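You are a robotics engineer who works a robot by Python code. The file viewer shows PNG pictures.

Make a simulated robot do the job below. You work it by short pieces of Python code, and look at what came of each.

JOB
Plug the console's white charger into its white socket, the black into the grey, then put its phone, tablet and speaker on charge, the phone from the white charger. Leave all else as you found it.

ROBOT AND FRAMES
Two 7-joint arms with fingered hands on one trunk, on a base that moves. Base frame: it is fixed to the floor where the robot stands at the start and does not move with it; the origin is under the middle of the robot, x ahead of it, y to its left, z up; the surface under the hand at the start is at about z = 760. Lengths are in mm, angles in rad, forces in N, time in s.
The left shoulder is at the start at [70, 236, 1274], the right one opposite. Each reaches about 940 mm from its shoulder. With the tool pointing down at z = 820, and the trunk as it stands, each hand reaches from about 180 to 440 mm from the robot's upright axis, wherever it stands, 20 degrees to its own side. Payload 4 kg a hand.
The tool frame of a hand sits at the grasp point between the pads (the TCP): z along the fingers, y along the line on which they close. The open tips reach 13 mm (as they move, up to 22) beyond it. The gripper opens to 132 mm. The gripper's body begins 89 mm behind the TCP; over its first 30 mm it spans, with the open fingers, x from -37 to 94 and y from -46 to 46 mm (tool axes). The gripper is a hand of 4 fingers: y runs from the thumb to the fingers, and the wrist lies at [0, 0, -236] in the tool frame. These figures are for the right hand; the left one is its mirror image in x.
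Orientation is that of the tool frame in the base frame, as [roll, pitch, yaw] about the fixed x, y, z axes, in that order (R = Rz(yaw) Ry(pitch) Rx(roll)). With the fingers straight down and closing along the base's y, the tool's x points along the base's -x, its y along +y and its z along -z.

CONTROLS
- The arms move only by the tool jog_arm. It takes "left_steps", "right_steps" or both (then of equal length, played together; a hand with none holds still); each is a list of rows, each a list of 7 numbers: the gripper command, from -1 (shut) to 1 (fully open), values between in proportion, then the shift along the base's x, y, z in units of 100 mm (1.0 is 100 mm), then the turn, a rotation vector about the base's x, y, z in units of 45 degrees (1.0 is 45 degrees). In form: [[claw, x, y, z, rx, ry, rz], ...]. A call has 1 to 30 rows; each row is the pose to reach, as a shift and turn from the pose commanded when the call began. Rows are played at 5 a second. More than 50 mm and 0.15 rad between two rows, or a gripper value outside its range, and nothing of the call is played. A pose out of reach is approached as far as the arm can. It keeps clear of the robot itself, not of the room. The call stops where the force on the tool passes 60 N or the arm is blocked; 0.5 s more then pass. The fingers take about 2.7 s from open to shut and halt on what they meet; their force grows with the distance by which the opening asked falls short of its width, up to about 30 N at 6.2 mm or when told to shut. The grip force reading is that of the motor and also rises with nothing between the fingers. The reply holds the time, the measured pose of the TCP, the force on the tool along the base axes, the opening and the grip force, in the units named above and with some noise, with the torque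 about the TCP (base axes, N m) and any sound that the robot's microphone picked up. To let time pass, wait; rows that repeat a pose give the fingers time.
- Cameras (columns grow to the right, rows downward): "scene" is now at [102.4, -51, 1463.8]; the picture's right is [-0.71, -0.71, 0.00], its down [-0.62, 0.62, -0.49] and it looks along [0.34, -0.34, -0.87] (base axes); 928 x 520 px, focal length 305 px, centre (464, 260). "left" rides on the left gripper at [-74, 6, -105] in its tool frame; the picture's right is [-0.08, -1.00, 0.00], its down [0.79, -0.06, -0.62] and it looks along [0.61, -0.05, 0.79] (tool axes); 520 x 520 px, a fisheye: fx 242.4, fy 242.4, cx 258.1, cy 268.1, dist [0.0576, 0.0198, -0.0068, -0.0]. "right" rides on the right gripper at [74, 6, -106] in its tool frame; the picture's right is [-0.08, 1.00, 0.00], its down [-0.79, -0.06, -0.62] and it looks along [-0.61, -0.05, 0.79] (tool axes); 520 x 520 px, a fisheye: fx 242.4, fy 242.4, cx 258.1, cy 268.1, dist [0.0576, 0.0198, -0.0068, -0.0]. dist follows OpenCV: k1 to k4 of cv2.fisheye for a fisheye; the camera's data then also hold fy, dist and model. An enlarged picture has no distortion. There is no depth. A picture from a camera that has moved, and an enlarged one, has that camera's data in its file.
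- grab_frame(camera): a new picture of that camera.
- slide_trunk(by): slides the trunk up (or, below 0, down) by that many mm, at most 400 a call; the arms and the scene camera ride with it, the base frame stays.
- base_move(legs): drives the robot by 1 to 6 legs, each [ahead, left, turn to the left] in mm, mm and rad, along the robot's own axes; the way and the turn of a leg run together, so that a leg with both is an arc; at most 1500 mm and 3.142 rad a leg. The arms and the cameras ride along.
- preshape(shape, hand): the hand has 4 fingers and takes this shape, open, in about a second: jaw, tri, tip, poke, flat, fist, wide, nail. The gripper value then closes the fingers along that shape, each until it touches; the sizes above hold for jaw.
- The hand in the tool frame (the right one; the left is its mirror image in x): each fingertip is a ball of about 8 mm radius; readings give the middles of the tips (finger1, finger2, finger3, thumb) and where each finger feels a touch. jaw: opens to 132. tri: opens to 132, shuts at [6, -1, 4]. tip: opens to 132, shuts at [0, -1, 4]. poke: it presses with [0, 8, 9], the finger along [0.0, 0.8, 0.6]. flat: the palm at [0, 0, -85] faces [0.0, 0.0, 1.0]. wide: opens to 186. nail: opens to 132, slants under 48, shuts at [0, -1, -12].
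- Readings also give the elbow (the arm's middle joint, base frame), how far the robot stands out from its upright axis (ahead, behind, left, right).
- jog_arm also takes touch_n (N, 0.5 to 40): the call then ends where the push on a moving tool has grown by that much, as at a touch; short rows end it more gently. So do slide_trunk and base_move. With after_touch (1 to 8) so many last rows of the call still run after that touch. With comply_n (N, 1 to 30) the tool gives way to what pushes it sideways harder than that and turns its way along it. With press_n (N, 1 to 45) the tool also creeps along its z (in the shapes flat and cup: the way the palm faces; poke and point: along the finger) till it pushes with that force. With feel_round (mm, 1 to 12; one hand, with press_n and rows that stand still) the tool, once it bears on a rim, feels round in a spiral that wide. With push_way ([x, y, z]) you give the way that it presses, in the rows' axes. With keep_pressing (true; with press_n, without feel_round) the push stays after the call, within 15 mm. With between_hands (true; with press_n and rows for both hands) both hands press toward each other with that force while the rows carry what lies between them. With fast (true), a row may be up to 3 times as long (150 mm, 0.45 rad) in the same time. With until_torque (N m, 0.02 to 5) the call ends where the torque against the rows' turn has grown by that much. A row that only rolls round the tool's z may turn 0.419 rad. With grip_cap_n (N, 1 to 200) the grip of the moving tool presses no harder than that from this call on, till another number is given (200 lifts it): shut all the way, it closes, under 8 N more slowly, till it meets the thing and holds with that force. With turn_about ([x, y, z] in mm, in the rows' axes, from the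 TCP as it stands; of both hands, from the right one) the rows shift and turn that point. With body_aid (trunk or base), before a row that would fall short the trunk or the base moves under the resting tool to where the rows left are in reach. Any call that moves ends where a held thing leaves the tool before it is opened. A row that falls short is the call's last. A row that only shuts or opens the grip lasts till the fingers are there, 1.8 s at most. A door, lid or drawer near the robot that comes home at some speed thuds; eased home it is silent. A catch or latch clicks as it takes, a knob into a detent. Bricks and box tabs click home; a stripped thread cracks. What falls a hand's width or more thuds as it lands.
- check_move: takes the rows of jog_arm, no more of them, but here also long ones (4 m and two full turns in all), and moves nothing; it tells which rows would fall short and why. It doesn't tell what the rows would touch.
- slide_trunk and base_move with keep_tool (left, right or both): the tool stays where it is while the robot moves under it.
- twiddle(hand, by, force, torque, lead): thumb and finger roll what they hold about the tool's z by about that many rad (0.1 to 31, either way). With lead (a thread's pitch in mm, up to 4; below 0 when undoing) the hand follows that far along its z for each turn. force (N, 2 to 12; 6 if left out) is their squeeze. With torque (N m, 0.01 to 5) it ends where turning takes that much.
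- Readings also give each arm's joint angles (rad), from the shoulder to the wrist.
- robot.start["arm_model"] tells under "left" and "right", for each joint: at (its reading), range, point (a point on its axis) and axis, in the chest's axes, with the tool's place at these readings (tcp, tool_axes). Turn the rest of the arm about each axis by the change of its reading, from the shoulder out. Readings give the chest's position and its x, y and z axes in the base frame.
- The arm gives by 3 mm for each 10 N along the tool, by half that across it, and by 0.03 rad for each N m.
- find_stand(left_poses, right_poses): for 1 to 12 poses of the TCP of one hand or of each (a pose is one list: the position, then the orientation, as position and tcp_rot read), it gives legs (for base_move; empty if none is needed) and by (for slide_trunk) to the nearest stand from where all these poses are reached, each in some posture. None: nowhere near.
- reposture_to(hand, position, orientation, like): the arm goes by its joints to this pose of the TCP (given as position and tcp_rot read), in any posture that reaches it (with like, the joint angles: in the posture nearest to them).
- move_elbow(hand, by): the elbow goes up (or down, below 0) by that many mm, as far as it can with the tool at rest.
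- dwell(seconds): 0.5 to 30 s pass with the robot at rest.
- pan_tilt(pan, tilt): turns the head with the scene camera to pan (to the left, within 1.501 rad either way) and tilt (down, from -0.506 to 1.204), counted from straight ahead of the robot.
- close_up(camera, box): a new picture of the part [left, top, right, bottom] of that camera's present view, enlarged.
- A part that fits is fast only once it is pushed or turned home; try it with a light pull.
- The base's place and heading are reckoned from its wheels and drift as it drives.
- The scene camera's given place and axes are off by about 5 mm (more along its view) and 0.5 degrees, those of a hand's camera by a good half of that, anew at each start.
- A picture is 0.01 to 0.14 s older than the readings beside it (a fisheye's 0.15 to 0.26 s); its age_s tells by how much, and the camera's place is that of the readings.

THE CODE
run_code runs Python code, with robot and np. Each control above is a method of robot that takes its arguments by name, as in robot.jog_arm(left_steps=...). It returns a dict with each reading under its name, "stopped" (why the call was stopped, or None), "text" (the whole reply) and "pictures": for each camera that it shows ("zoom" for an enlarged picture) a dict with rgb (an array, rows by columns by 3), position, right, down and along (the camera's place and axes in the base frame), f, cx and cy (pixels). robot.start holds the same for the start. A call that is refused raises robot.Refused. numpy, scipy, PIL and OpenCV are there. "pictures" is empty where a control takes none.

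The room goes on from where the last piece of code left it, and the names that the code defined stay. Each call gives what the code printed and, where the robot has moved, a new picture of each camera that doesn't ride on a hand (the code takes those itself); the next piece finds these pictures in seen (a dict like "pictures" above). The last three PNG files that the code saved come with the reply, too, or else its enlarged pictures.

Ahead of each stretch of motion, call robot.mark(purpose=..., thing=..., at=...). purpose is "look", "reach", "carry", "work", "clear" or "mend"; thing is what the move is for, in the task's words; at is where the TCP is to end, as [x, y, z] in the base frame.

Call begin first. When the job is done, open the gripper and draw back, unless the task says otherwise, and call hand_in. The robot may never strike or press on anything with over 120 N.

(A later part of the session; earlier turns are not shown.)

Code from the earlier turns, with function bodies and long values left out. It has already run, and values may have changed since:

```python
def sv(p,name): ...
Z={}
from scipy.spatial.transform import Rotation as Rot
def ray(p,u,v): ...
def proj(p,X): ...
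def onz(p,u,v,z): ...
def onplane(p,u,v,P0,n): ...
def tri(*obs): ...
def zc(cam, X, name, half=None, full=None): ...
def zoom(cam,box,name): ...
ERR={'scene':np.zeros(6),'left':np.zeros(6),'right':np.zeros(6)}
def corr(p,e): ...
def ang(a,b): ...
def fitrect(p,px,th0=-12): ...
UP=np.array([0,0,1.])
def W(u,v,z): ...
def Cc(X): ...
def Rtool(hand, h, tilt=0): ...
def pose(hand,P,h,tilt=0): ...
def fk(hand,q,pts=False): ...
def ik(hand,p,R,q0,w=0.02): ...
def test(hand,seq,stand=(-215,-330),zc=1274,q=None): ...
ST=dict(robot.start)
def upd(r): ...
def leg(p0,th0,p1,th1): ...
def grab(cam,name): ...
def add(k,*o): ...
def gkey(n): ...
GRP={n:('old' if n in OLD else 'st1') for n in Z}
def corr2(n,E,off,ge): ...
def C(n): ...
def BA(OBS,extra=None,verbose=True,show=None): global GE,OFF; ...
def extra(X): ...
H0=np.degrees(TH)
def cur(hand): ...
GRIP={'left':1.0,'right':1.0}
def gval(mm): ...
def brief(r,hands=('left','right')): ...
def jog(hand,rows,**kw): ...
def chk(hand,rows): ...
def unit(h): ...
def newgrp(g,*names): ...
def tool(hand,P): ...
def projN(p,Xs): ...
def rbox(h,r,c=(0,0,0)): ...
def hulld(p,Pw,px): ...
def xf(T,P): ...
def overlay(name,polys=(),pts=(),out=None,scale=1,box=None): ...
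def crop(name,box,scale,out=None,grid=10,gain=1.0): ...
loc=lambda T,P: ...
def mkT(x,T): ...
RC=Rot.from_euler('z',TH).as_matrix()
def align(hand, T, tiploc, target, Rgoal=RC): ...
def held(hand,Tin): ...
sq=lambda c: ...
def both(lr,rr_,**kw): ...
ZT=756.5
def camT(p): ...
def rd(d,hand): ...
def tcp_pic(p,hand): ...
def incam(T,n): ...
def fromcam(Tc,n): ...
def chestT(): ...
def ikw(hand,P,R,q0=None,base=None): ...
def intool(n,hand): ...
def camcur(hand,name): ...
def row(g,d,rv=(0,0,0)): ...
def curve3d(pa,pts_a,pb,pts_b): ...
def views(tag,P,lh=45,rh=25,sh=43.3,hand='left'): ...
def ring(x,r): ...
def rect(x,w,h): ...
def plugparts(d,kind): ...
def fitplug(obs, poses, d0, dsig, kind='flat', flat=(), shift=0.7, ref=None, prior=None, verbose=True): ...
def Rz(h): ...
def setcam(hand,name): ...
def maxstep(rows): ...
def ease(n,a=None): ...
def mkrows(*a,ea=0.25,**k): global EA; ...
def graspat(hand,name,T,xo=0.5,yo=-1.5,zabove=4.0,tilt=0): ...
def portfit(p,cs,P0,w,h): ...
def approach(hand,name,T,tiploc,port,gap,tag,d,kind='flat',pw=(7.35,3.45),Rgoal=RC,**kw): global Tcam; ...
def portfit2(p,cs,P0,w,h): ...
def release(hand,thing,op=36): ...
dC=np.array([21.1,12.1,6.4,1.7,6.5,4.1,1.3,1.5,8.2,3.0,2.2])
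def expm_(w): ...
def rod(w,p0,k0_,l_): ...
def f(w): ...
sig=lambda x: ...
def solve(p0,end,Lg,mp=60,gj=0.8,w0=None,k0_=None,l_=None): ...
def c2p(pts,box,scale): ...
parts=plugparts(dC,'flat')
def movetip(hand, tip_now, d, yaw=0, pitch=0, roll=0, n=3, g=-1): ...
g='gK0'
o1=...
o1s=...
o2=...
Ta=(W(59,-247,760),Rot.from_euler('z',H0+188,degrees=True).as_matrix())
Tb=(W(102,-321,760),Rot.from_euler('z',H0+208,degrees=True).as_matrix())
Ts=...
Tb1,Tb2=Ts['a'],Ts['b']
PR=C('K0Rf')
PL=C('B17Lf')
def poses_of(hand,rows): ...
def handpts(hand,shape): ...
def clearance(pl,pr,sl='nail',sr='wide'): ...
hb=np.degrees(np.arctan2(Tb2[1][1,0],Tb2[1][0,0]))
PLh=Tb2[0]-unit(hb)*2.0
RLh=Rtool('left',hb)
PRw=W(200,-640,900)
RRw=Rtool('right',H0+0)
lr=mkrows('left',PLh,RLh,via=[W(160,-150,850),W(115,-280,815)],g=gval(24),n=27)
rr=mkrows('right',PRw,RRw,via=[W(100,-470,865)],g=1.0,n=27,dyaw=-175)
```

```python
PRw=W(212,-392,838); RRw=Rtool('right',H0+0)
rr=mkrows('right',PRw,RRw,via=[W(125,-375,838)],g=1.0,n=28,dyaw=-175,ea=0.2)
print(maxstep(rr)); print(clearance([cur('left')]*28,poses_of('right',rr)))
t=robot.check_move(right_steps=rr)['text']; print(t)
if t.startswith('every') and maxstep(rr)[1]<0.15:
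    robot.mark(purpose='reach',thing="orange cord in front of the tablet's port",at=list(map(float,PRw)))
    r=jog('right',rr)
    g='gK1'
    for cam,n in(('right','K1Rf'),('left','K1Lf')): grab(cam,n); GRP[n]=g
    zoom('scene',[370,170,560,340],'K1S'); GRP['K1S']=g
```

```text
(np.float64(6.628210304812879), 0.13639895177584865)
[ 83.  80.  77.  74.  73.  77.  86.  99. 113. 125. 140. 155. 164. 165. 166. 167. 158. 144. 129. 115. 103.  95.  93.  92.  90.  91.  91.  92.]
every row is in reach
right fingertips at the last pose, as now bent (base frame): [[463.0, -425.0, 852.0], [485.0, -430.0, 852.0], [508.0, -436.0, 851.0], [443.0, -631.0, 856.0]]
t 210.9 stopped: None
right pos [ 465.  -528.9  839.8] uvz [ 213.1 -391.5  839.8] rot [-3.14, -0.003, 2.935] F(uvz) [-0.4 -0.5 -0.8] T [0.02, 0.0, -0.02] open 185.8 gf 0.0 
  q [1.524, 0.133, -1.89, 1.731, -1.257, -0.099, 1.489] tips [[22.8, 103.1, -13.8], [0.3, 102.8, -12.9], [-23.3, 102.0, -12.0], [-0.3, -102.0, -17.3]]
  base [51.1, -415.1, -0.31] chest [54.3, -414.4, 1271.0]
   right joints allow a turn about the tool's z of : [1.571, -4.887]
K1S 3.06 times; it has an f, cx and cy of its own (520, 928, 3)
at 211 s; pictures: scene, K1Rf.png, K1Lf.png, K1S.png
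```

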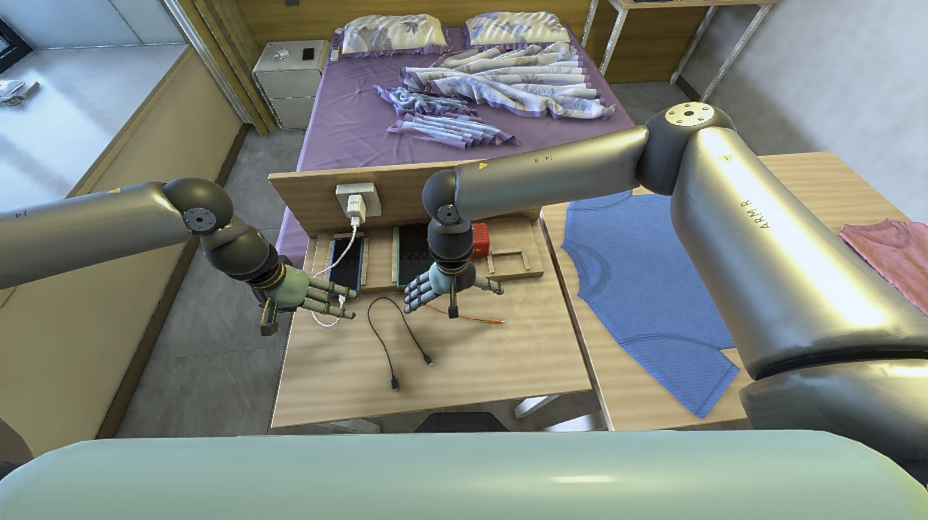

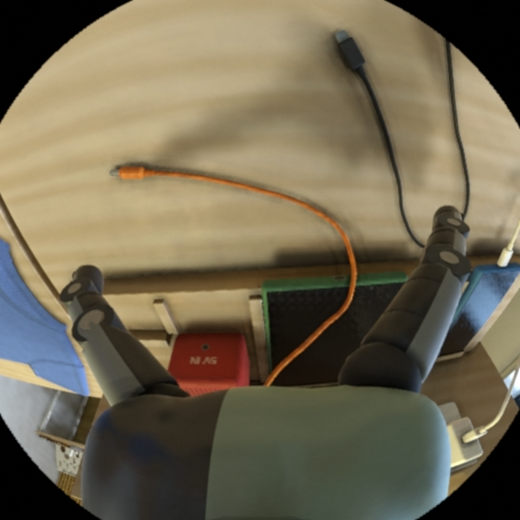

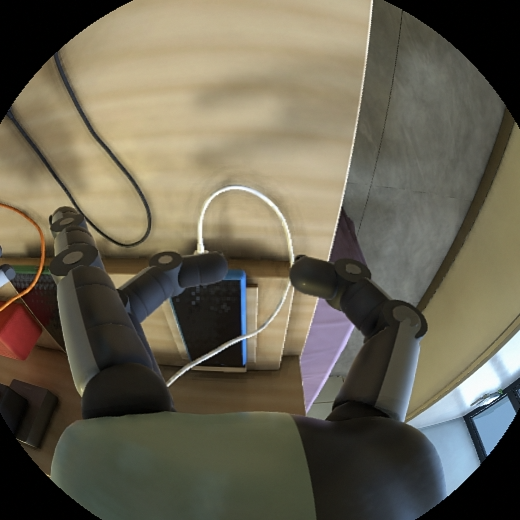

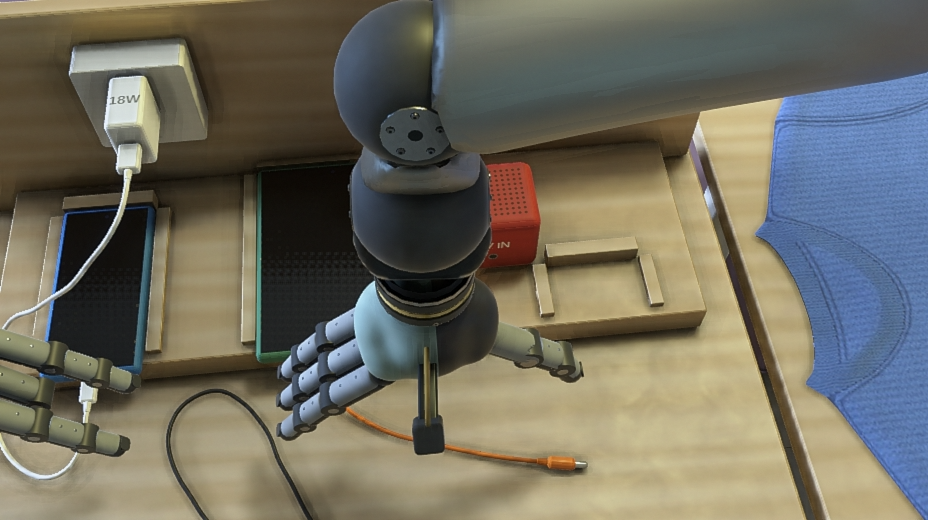

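```python
from scipy import ndimage as ndi
def omask(n):
    a=np.asarray(Z[n]['rgb']).astype(float); r,g_,b=a[...,0],a[...,1],a[...,2]
    return (r>110)&(g_/r>0.33)&(g_/r<0.66)&(b/r<0.30)
def rayof(p,px):
    X1=onz(p,px[0],px[1],p['position'][2]-100); d=X1-p['position']; return d/np.linalg.norm(d)
def cordtri(n1,pxs,n2,zr=(757,930)):
    p1,p2=C(n1),C(n2); m=omask(n2); dt=ndi.distance_transform_edt(~m)-ndi.distance_transform_edt(m); out=[]
    for px in pxs:
        best=None
        for s in np.arange(80,330,0.5):
            Xw=p1['position']+s*unproj(p1,px)
            if not zr[0]<=Xw[2]<=zr[1]: continue
            q=proj(p2,Xw)
            if 0<=q[0]<m.shape[1]-1 and 0<=q[1]<m.shape[0]-1:
                e=ndi.map_coordinates(dt,[[q[1]],[q[0]]],order=1)[0]
                if best is None or e<best[0]: best=(e,Xw)
        if best: print(px,round(best[0],1),Cc(best[1]).round(0)); out.append(best[1])
    return out
def unproj(p,px):
    x=(px[0]-p['cx'])/p['f']; y=(px[1]-p['cy'])/p.get('fy',p['f'])
    if p.get('model')=='fisheye':
        td=np.hypot(x,y); k=p['dist']; t=td
        for _ in range(20): t=td/(1+k[0]*t**2+k[1]*t**4+k[2]*t**6+k[3]*t**8)
        c=np.array([x/td*np.sin(t),y/td*np.sin(t),np.cos(t)])
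    else: c=np.array([x,y,1.]); c/=np.linalg.norm(c)
    return c[0]*p['right']+c[1]*p['down']+c[2]*p['along']
oc=cordtri('K1Rf',[(280,196),(305,207),(328,219),(345,237),(352,260),(353,280),(349,300),(335,317),(315,336),(295,354),(277,370)],'K1Lf')
zc('right',W(290,-380,800),'K1R',half=120,full=corr(Z['K1Rf'],ERR['right'])); GRP['K1R']='gK1'
zc('right',W(350,-480,810),'K1R2',half=60,full=corr(Z['K1Rf'],ERR['right'])); GRP['K1R2']='gK1'
zc('right',W(177,-492,760),'K1R3',half=30,full=corr(Z['K1Rf'],ERR['right'])); GRP['K1R3']='gK1'
```

```text
code137:4: RuntimeWarning: divide by zero encountered in divide
  return (r>110)&(g_/r>0.33)&(g_/r<0.66)&(b/r<0.30)
code137:4: RuntimeWarning: invalid value encountered in divide
  return (r>110)&(g_/r>0.33)&(g_/r<0.66)&(b/r<0.30)
(280, 196) 0.0 [ 212. -375.  758.]
(305, 207) -0.1 [ 223. -354.  759.]
(328, 219) -1.0 [ 233. -335.  764.]
(345, 237) -1.0 [ 247. -320.  772.]
(352, 260) 0.0 [ 263. -315.  784.]
(353, 280) -0.9 [ 273. -317.  799.]
(349, 300) -0.1 [ 282. -323.  813.]
(335, 317) -0.9 [ 288. -337.  826.]
(315, 336) -1.0 [ 291. -356.  840.]
(295, 354) -0.4 [ 339. -368.  826.]
(277, 370) -0.0 [ 330. -386.  847.]
K1R 1.77 times; it has an f, cx and cy of its own (520, 520, 3)
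K1R2 3.49 times; it has an f, cx and cy of its own (520, 520, 3)
K1R3 5.94 times; it has an f, cx and cy of its own (520, 520, 3)
at 211 s; pictures: K1R.png, K1R2.png, K1R3.png
```

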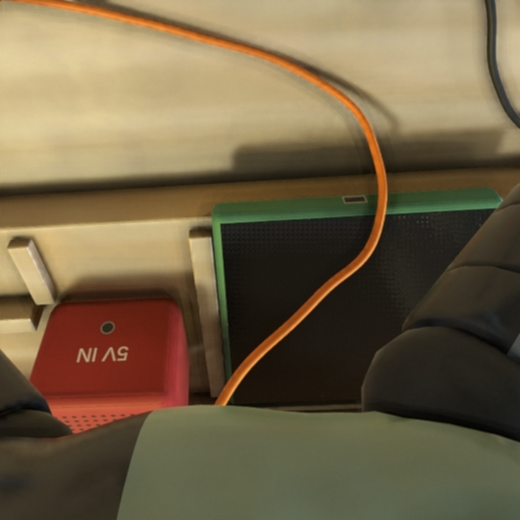

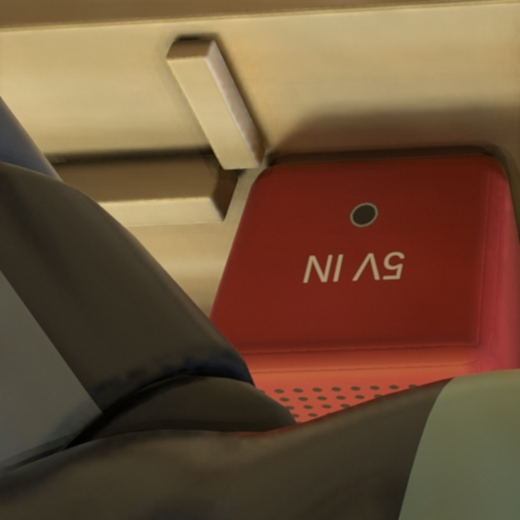

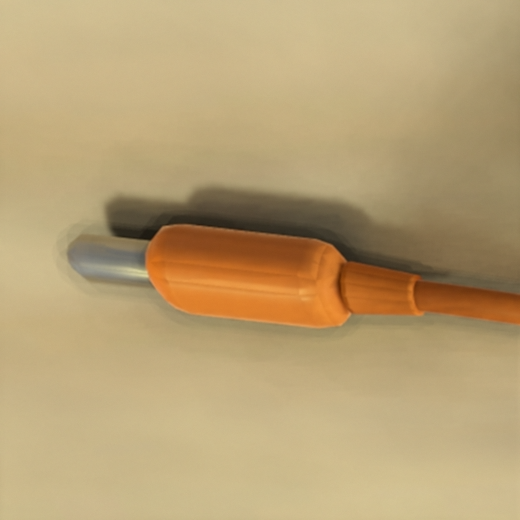

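```python
p,R=cur('right')
P1=W(238,-368,781)
robot.mark(purpose='reach',thing="orange cord in front of the tablet's port",at=list(map(float,P1)))
rows=mkrows('right',P1,Rtool('right',H0),via=[W(232,-376,822)],g=0.38,n=7,gspan=(0,0.6))
r=jog('right',rows)
grab('right','K2Rf')
```

```text
t 212.7 stopped: None
right pos [ 494.3 -511.9  781.7] uvz [ 238.3 -368.8  781.7] rot [-3.138, -0.003, 2.935] F(uvz) [ 0.6  0.2 -0.6] T [-0.03, 0.01, -0.01] open 130.1 gf 0.0 
  q [1.421, 0.026, -1.951, 1.482, -1.176, -0.117, 1.36] tips [[23.1, 72.8, 4.5], [0.9, 71.5, 4.5], [-23.2, 71.8, 5.5], [-0.1, -75.8, 3.0]]
  base [51.1, -415.1, -0.31] chest [54.5, -414.1, 1271.0]
   right joints allow a turn about the tool's z of : [1.745, -4.712]
at 213 s; pictures: scene, K2Rf.png
```

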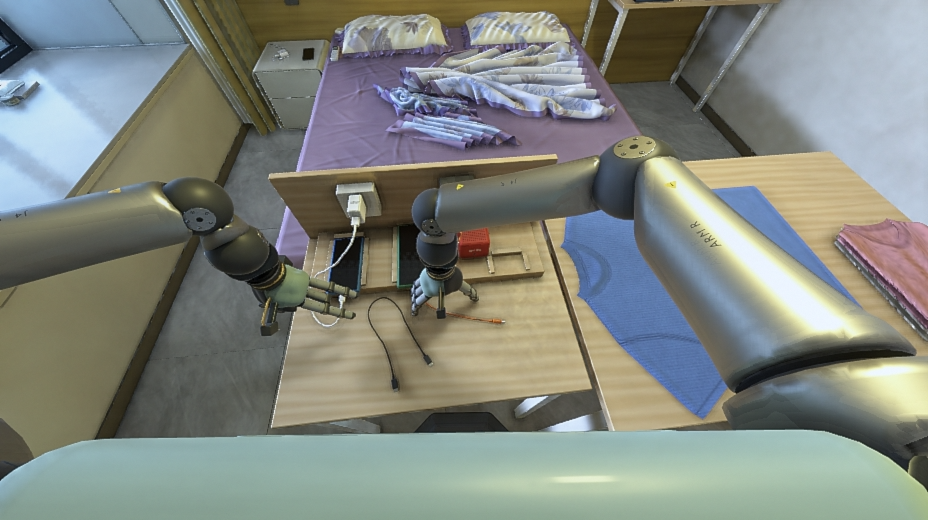

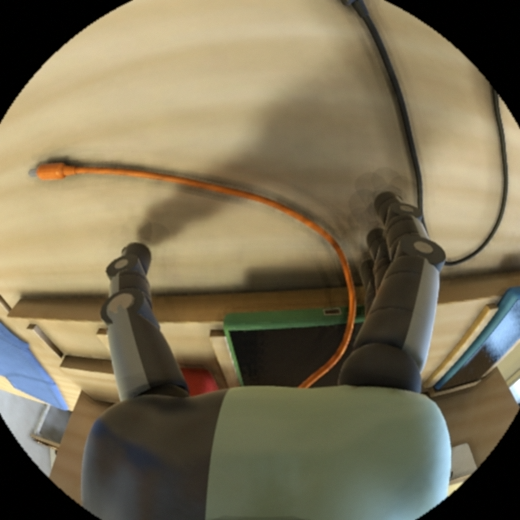

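```python
GRP['K2Rf']='gK2'
zc('right',W(277,-327,792),'K2R',half=45,full=corr(Z['K2Rf'],ERR['right'])); GRP['K2R']='gK2'
P2=W(236,-522,775)
robot.mark(purpose='work',thing="orange cord, held aside from the tablet's port",at=list(map(float,P2)))
rows=mkrows('right',P2,Rtool('right',H0),via=[W(238,-374,775.5),W(238,-400,775)],n=12)
r=jog('right',rows)
g='gK3'
for cam,n in(('right','K3Rf'),('left','K3Lf')): grab(cam,n); GRP[n]=g
zoom('scene',[370,170,560,340],'K3S'); GRP['K3S']=g
```

```text
K2R 5.01 times; it has an f, cx and cy of its own (520, 520, 3)
t 216.1 stopped: None
right pos [ 458.  -663.9  773.5] uvz [ 234.1 -525.   773.5] rot [3.137, 0.004, 2.931] F(uvz) [0.2 0.1 0.9] T [0.08, -0.06, -0.07] open 128.8 gf 0.1 
  q [1.48, 0.424, -2.053, 1.731, -1.059, -0.168, 1.189] tips [[22.4, 72.4, 5.6], [0.9, 71.5, 4.5], [-23.3, 72.7, 5.2], [0.1, -74.2, 4.0]]
  base [51.1, -415.1, -0.31] chest [54.1, -414.9, 1271.3]
   right joints allow a turn about the tool's z of : [1.92, -4.363]
K3S 3.06 times; it has an f, cx and cy of its own (520, 928, 3)
at 216 s; pictures: scene, K3Rf.png, K3Lf.png, K3S.png
```

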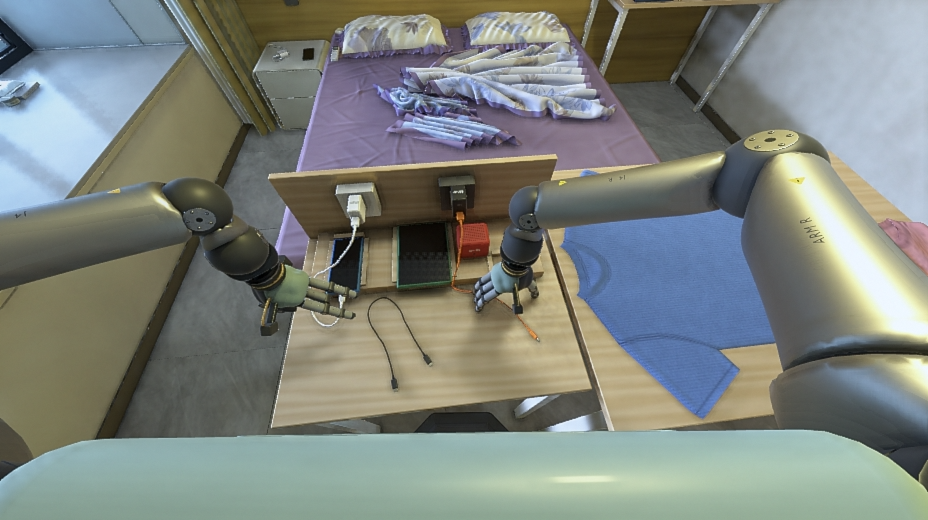

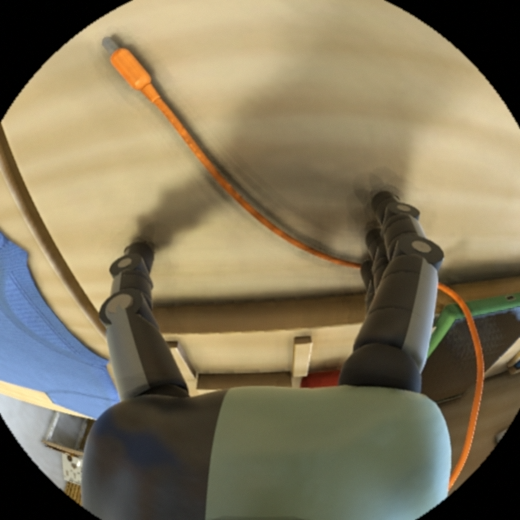

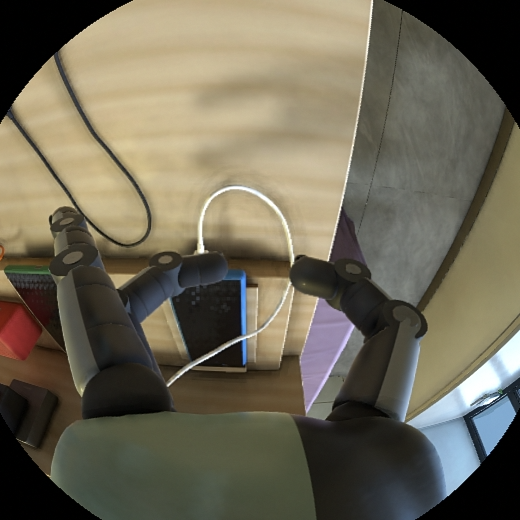

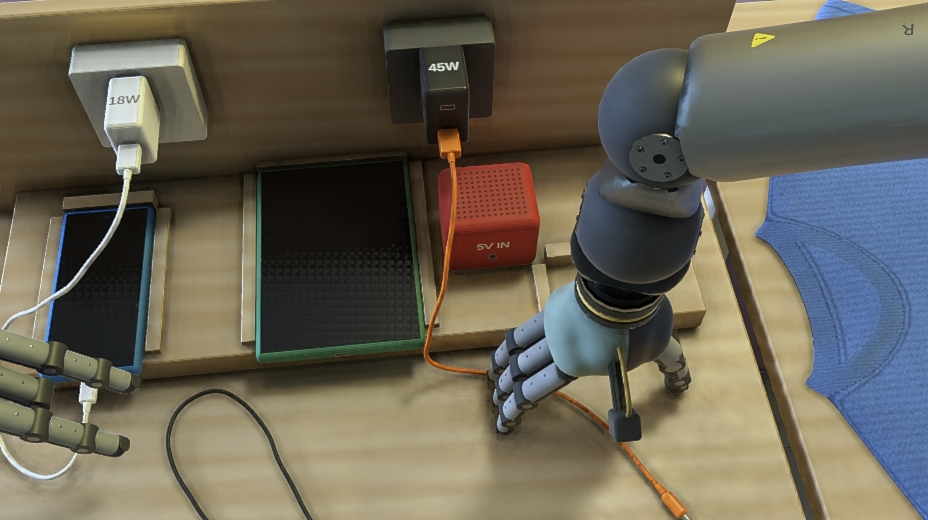

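```python
oc=cordtri('K3S',[(452,175),(453,210),(448,255),(441,295),(432,325),(427,350),(434,363),(455,370),(480,373)],'K3Rf') if False else None
def cordtri(n1,pxs,n2,zr=(757,930),sr=(80,1000)):
    p1,p2=C(n1),C(n2); m=omask(n2); dt=ndi.distance_transform_edt(~m)-ndi.distance_transform_edt(m); out=[]
    for px in pxs:
        best=None; d=unproj(p1,px)
        for s in np.arange(sr[0],sr[1],0.5):
            Xw=p1['position']+s*d
            if not zr[0]<=Xw[2]<=zr[1]: continue
            q=proj(p2,Xw)
            if 0<=q[0]<m.shape[1]-1 and 0<=q[1]<m.shape[0]-1:
                e=ndi.map_coordinates(dt,[[q[1]],[q[0]]],order=1)[0]
                if best is None or e<best[0]: best=(e,Xw)
        if best: print(px,round(best[0],1),Cc(best[1]).round(0)); out.append(best[1])
    return out
oc=cordtri('K3Rf',[(300,247),(330,260),(355,266),(443,289),(458,300),(470,320),(479,355),(480,390),(472,430),(460,470)],'K3S',sr=(80,300))
zoom('scene',[440,262,520,312],'K3S2'); zoom('right',[330,200,470,340],'K3R2')
print([Cc(onz(C('K3Rf'),*q,761)).round(0).tolist() for q in[(107,42),(130,68),(150,92)]])
```

```text
(300, 247) 1.2 [ 237. -501.  764.]
(330, 260) -0.7 [ 219. -494.  802.]
(355, 266) 0.5 [ 208. -491.  820.]
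(443, 289) -1.6 [ 248. -419.  798.]
(458, 300) -1.8 [ 266. -394.  794.]
(470, 320) -1.0 [ 267. -395.  811.]
(479, 355) -1.0 [ 272. -399.  833.]
(480, 390) -0.9 [ 279. -406.  852.]
(472, 430) -1.8 [ 291. -413.  870.]
(460, 470) -1.9 [ 308. -418.  888.]
K3S2 10.40 times; it has an f, cx and cy of its own (520, 928, 3)
K3R2 2.57 times; it has an f, cx and cy of its own (520, 520, 3)
[[116.0, -585.0, 761.0], [132.0, -576.0, 761.0], [145.0, -569.0, 761.0]]
at 216 s; pictures: K3S2.png, K3R2.png
```

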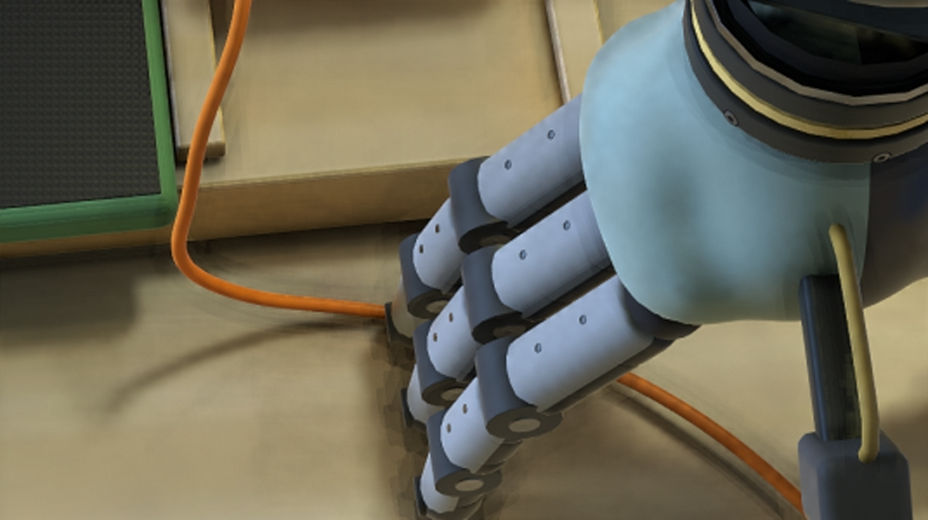

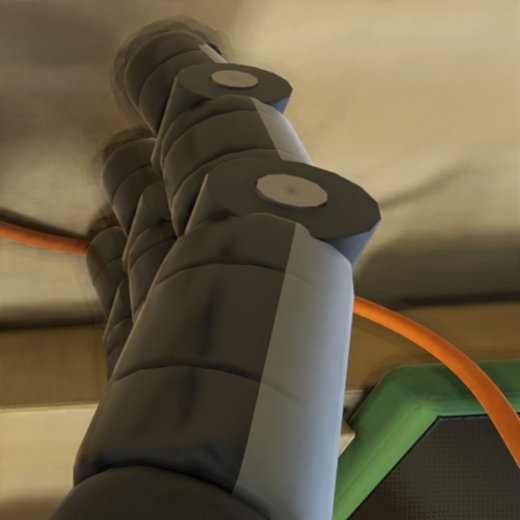

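```python
lr=mkrows('left',PLh,RLh,via=[W(160,-150,850),W(115,-280,815)],g=gval(24),n=23,ea=0.2)
print(maxstep(lr)); print(clearance(poses_of('left',lr),[cur('right')]*len(lr)))
t=robot.check_move(left_steps=lr)['text']; print(t)
if t.startswith('every') and maxstep(lr)[1]<0.15:
    robot.mark(purpose='reach',thing="black cable's first plug",at=list(map(float,Tb2[0])))
    r=jog('left',lr)
    views('L1',Tb2[0],lh=40,rh=0,sh=43.3)
    overlay('L1L',[xf(Tb2,parts[k]) for k in parts],scale=2,out='o1.png'); sv(Z['L1Lf'],'L1Lf.png')
```

```text
(np.float64(15.487588612427249), 0.13850039429616137)
[235. 231. 224. 216. 210. 208. 209. 212. 217. 223. 230. 218. 202. 186. 168. 148. 130. 114. 100.  91.  86.  84.  83.]
every row is in reach
left fingertips at the last pose, as now bent (base frame): [[367.0, -333.0, 801.0], [370.0, -414.0, 803.0], [323.0, -346.0, 803.0], [386.0, -459.0, 804.0]]
t 221.7 stopped: None
left pos [ 379.  -434.8  791.7] uvz [ 109.5 -317.1  791.7] rot [-3.14, -0.004, -2.818] F(uvz) [-0.1  0.1  0.3] T [0.02, 0.0, 0.01] open 24.8 gf 0.1 
  q [1.389, 0.37, -2.0, 2.136, -1.23, -0.403, -0.778] tips [[-23.2, 101.5, -11.1], [0.4, 20.0, -11.6], [23.3, 102.9, -12.8], [0.5, -21.6, -12.2]]
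  base [51.1, -415.1, -0.31] chest [54.0, -416.4, 1272.8]
   left joints allow a turn about the tool's z of : [2.269, -3.84]
L1L 6.28 times; it has an f, cx and cy of its own (520, 520, 3)
L1S 6.03 times; it has an f, cx and cy of its own (520, 928, 3)
at 222 s; pictures: scene, L1S.png, o1.png, L1Lf.png
```

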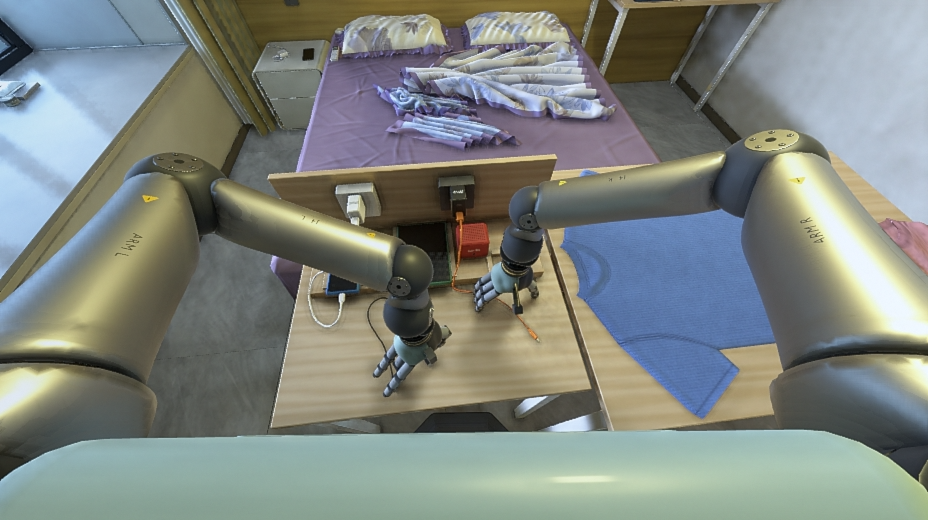

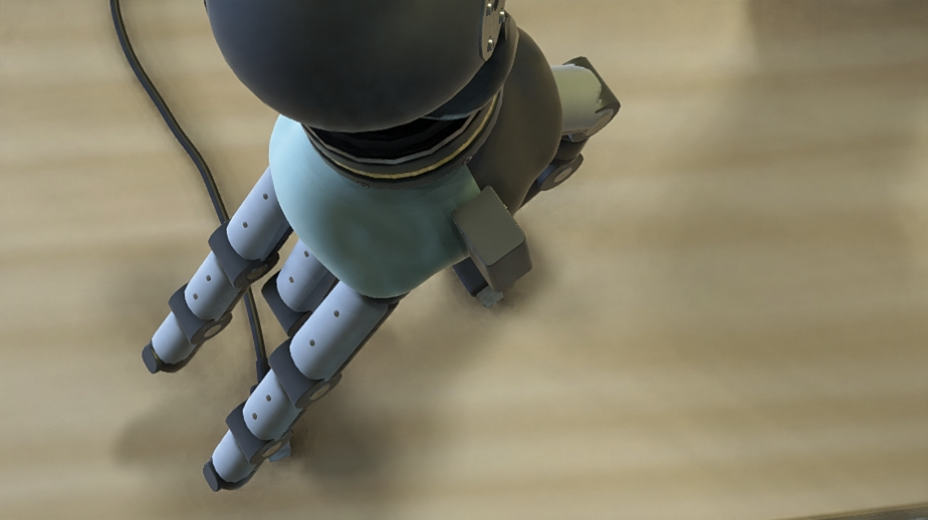

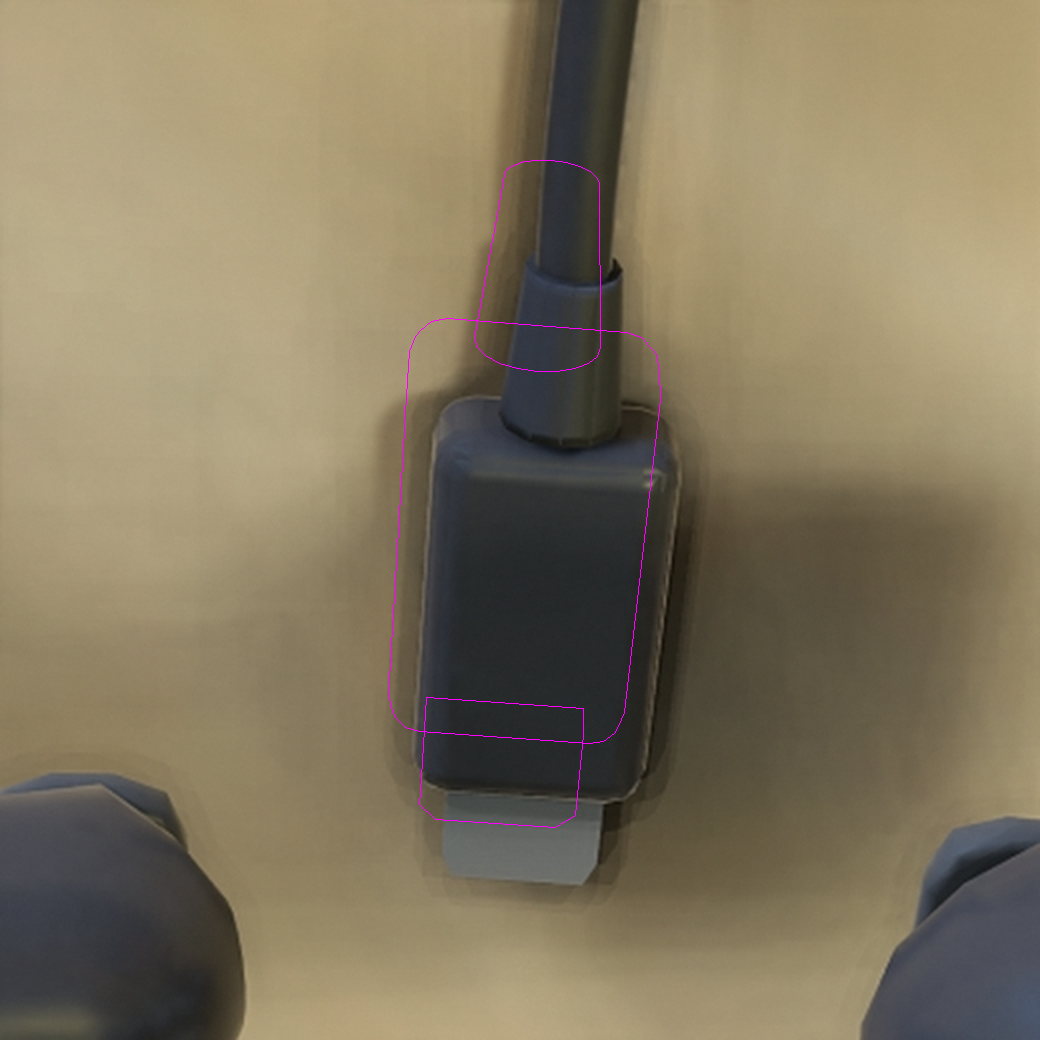

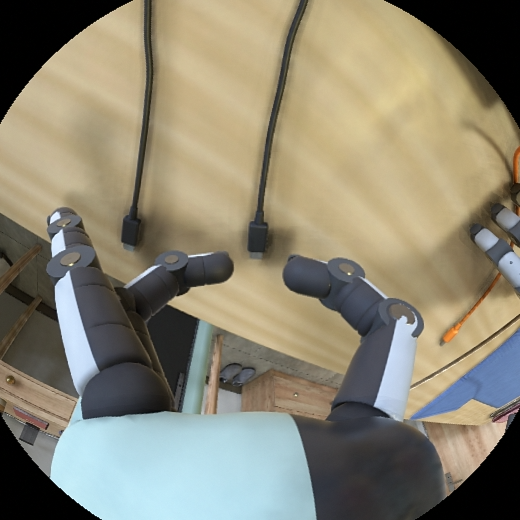

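```python
oL={'B':c2p([(475,396),(445,407),(431,440),(423,600),(415,750),(424,782),(450,794),(605,803),(636,795),(650,755),(665,600),(680,465),(672,425),(645,407)],(0,0),2),
    'M':c2p([(444,810),(443,855),(452,877),(520,881),(584,885),(598,862),(602,815)],(0,0),2),
    'S':c2p([(527,265),(514,340),(502,410),(623,275),(622,350),(621,420)],(0,0),2)}
Ts,d_=fitplug({'L1L':('a',oL)},{'a':Tb2},dC,[.2,.15,.15,.1,.15,.1,.1,.1,.2,.1,.1],flat=('a',),ref='L1L')
Tb2=Ts['a']
overlay('L1L',[xf(Tb2,plugparts(d_,'flat')[k]) for k in parts],scale=2,out='o1.png')
PG,RG=graspat('left','L1L',Tb2,xo=3.0,yo=-1.5,zabove=4.0)
print(Cc(PG))
b1tip=onz(C('L1Lf'),129.5,249,761); b1c=onz(C('L1Lf'),132,228,763); print(Cc(b1tip),Cc(b1c),'in tool',RG.T@(b1tip-PG),RG.T@(b1c-PG))
```

```text
dims [21.  12.1  6.4  1.7  6.5  4.1  1.3  1.4  8.2  2.9  2.2]
shifts {('left', 'gL1'): [-0.0, 0.0, -0.0]}
{'L1LB': [-0.3, 0.0, 1.4, 0.1, -0.7, -0.5, 0.0, -0.5, 0.4, 1.3, -0.7, -0.5, -0.3, 0.4], 'L1LM': [0.6, -0.3, 0.8, -1.1, 0.8, -0.1, -0.7], 'L1LS': [-0.1, -0.3, -0.6, 0.3, 0.2, 0.0]}
a [ 102.4 -321.5  759.6] rpy [  -0.5    0.1 -149.4] tip [  87.7 -330.2  759.6] sd [0.3 0.1 0.6] [0.7 0.7 0.1]
[ 104.2 -318.7  760.5]
[  44.6 -251.7  761. ] [  63.9 -248.4  763. ] in tool [17.2 88.1 -0.5] [-1.1 81.  -2.5]
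at 222 s; pictures: o1.png
```

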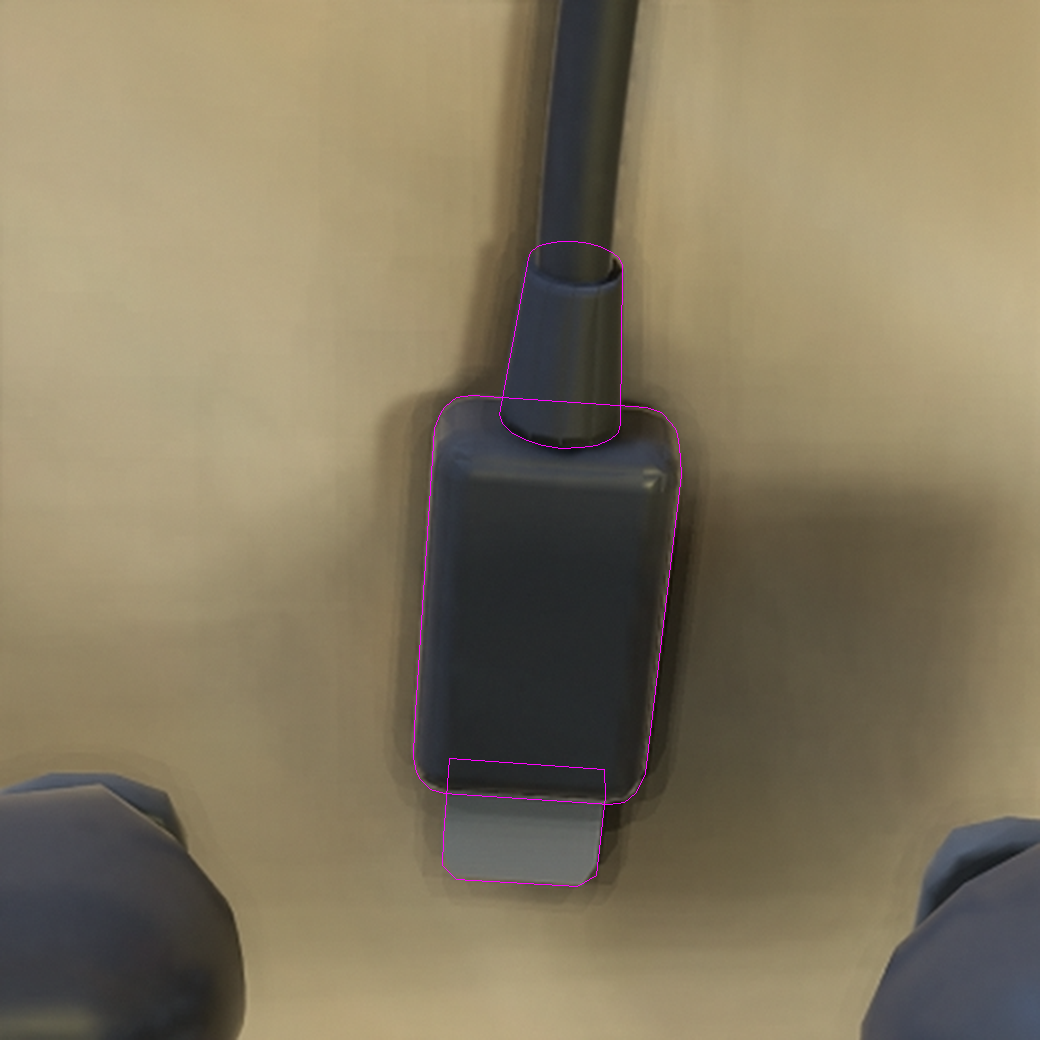

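```python
PG,RG=graspat('left','L1L',Tb2,xo=2.5,yo=-1.5,zabove=4.0)
robot.mark(purpose='reach',thing="black cable's first plug",at=list(map(float,PG)))
p,_=cur('left')
r=jog('left',mkrows('left',PG,RG,via=[p*0.15+PG*0.85+UP*6],n=5))
g=GRIP['left']
r=jog('left',[row(g,-UP*1.5)]*5,press_n=3)
r=jog('left',[row(-1,[0,0,0])]*2,grip_cap_n=5,press_n=3)
views('L2',Tb2[0],lh=45,rh=0,sh=0)
```

```text
t 223.2 stopped: None
left pos [ 375.3 -433.6  762.2] uvz [ 105.7 -316.7  762.2] rot [-3.14, 0.003, -2.809] F(uvz) [ 0.8 -0.2 -0.1] T [-0.03, 0.0, -0.02] open 24.8 gf 0.0 
  q [1.33, 0.363, -2.033, 2.073, -1.182, -0.464, -0.831] tips [[-23.2, 101.5, -11.1], [0.4, 20.0, -11.6], [23.3, 102.9, -12.8], [0.5, -21.6, -12.2]]
  base [51.1, -415.1, -0.31] chest [53.9, -416.4, 1272.8]
   left joints allow a turn about the tool's z of : [2.269, -3.84]
t 224.4 stopped: None
left pos [ 375.6 -434.4  756.9] uvz [ 106.1 -317.4  756.9] rot [-3.14, 0.003, -2.809] F(uvz) [0.8 0.1 2.4] T [0.02, 0.01, 0.01] open 24.9 gf 0.2 
  q [1.319, 0.361, -2.039, 2.059, -1.173, -0.471, -0.843] tips [[-23.2, 101.5, -11.1], [0.4, 20.0, -11.6], [23.3, 102.9, -12.8], [0.5, -21.6, -12.2]]
  base [51.1, -415.1, -0.31] chest [53.8, -416.3, 1272.9]
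   left_mean force : [0.15, 0.0, 0.83]
   left_touch : [None, [0.5, 17.0, -3.1], None, [-0.4, -22.4, -3.1]]
   right_mean force : [0.02, 0.39, 0.69]
   left joints allow a turn about the tool's z of : [2.269, -3.84]
t 225.4 stopped: None
left pos [ 375.5 -434.8  756.8] uvz [ 106.1 -317.8  756.8] rot [-3.14, 0.003, -2.809] F(uvz) [0.7 0.4 3.4] T [0.02, -0.02, -0.01] open 11.3 gf 1.1 
  q [1.319, 0.361, -2.039, 2.059, -1.173, -0.471, -0.843] tips [[-23.2, 101.5, -11.1], [0.6, 11.2, -11.1], [23.3, 102.9, -12.8], [0.2, -16.4, -11.9]]
  base [51.1, -415.1, -0.31] chest [53.8, -416.5, 1272.8]
   left_mean force : [0.1, -0.6, 2.81]
   left_touch : [[-22.8, 101.7, -2.6], [0.0, 8.0, -6.3], None, [0.8, -12.9, -4.8]]
   right_mean force : [-0.04, -0.53, 0.77]
   left joints allow a turn about the tool's z of : [2.269, -3.84]
L2L 5.66 times; it has an f, cx and cy of its own (520, 520, 3)
at 225 s; pictures: scene, L2L.png
```

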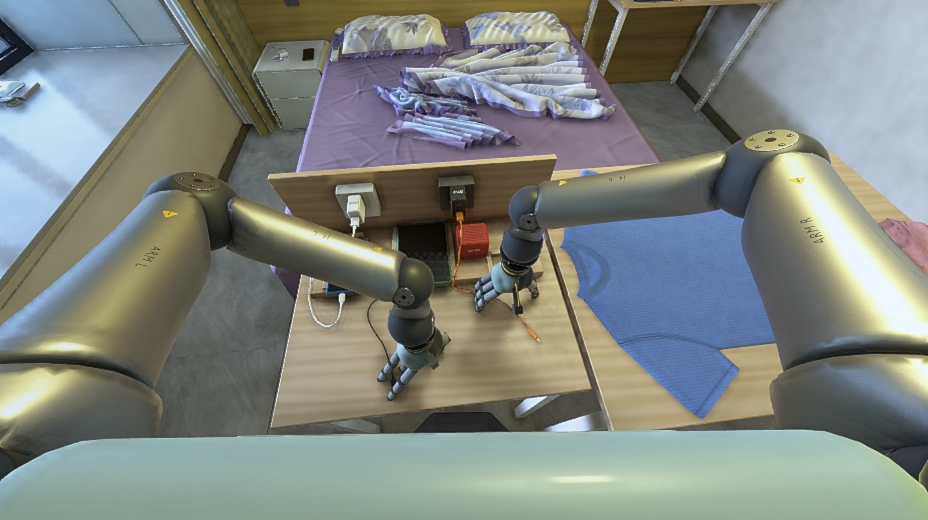

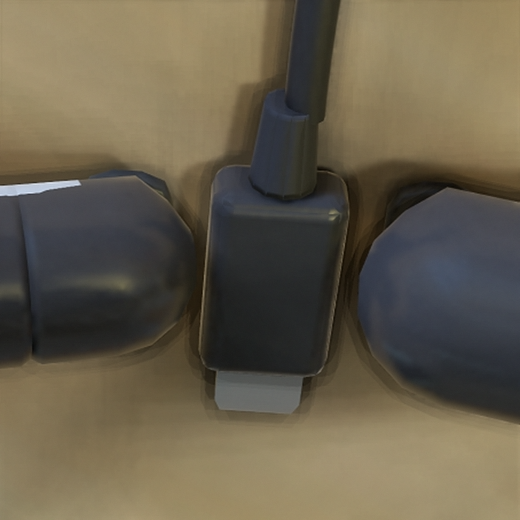

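```python
r=jog('left',[row(-1,[0,0,0])]*4,grip_cap_n=12,press_n=8)
views('L3',Tb2[0],lh=45,rh=0,sh=0)
ok=9<ST['left_grasp_force']<15 and 3<ST['left_opening']<11.5
if ok:
    robot.mark(purpose='carry',thing="black cable's first plug",at=list(map(float,W(247,-327,792))))
    r=jog('left',[row(-1,UP*z) for z in(4,10,17,25)])
    p,R=cur('left')
    views('L4',p+R[:,0]*2.7-R[:,2]*1,lh=45,rh=0,sh=43.3)
```

```text
t 226.4 stopped: None
left pos [ 375.5 -434.   755.8] uvz [ 106.  -317.1  755.8] rot [3.124, 0.003, -2.81] F(uvz) [-1.   2.1 10.6] T [0.57, 0.2, 0.0] open 8.4 gf 12.0 
  q [1.319, 0.351, -2.037, 2.047, -1.187, -0.454, -0.838] tips [[-23.7, 98.0, -8.7], [-0.6, 9.4, -12.3], [22.9, 99.1, -9.1], [0.3, -15.0, -12.8]]
  base [51.0, -415.0, -0.31] chest [52.8, -414.5, 1272.7]
   left_mean force : [-0.06, 1.1, 6.53]
   left_touch : [[-23.3, 98.0, -1.8], [-0.4, 3.7, -7.9], [22.4, 98.0, -2.1], [0.7, -9.5, -8.5]]
   right_mean force : [-0.26, -0.3, 0.56]
   left joints allow a turn about the tool's z of : [2.269, -3.84]
L3L 5.66 times; it has an f, cx and cy of its own (520, 520, 3)
t 227.7 stopped: None
left pos [ 373.8 -435.8  780.4] uvz [ 104.7 -319.2  780.4] rot [-3.139, 0.003, -2.809] F(uvz) [ 0.9  0.5 -0.1] T [-0.01, 0.01, 0.04] open 5.9 gf 12.9 
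  q [1.36, 0.365, -2.009, 2.117, -1.222, -0.44, -0.782] tips [[-23.0, 83.4, 0.6], [0.0, 8.9, -10.6], [23.1, 86.4, 0.2], [0.3, -15.0, -12.8]]
  base [51.1, -415.1, -0.31] chest [53.3, -415.5, 1274.0]
   left_touch : [None, [-0.2, 4.1, -4.3], None, [-0.9, -9.2, -5.2]]
   left joints allow a turn about the tool's z of : [2.269, -3.84]
L4L 5.66 times; it has an f, cx and cy of its own (520, 520, 3)
L4S 5.98 times; it has an f, cx and cy of its own (520, 928, 3)
at 228 s; pictures: scene, L3L.png, L4L.png, L4S.png
```

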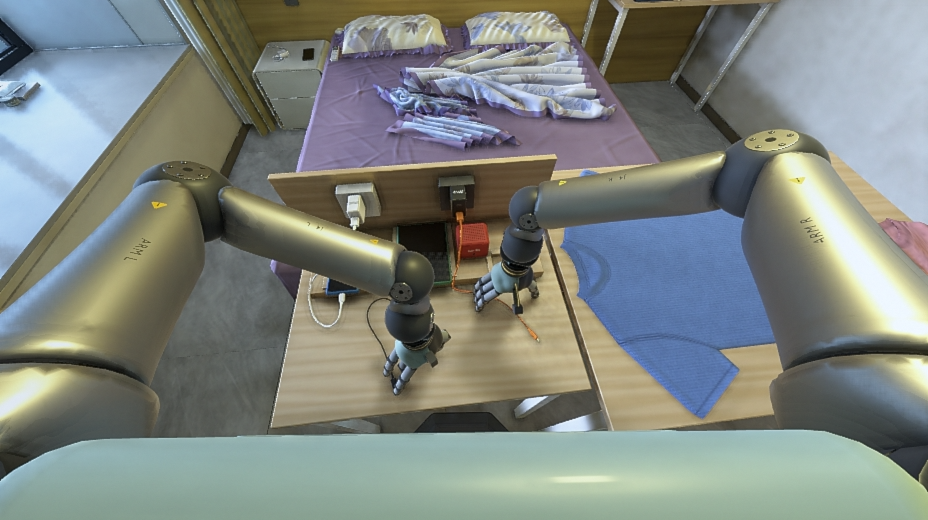

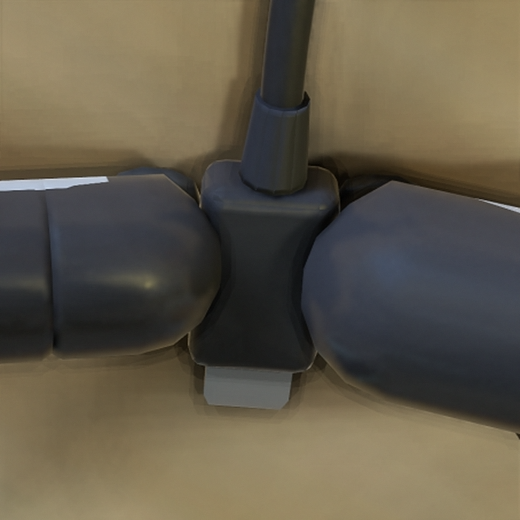

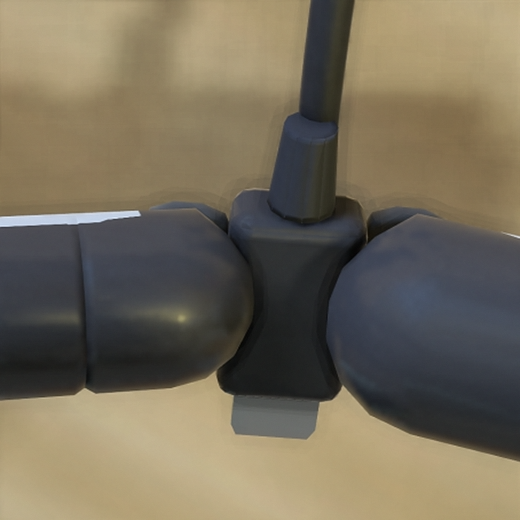

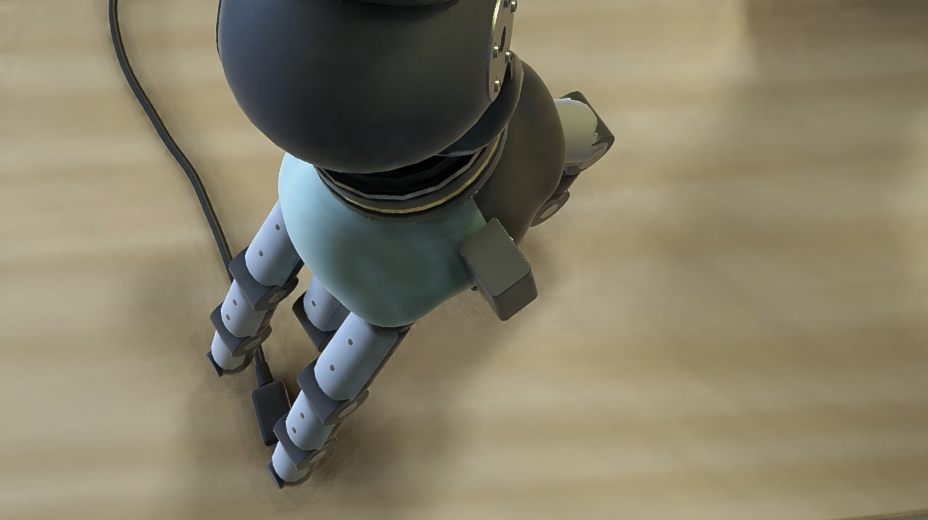

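```python
views('L5',p+R[:,0]*2.7-R[:,2]*1,lh=45,rh=0,sh=0)
crop('L5L',(190,70,390,450),3,out='c1.png',grid=10,gain=1.5)
sv(Z['K2R'],'c2.png')
```

```text
L5L 5.66 times; it has an f, cx and cy of its own (520, 520, 3)
at 228 s; pictures: L5L.png, c1.png, c2.png
```

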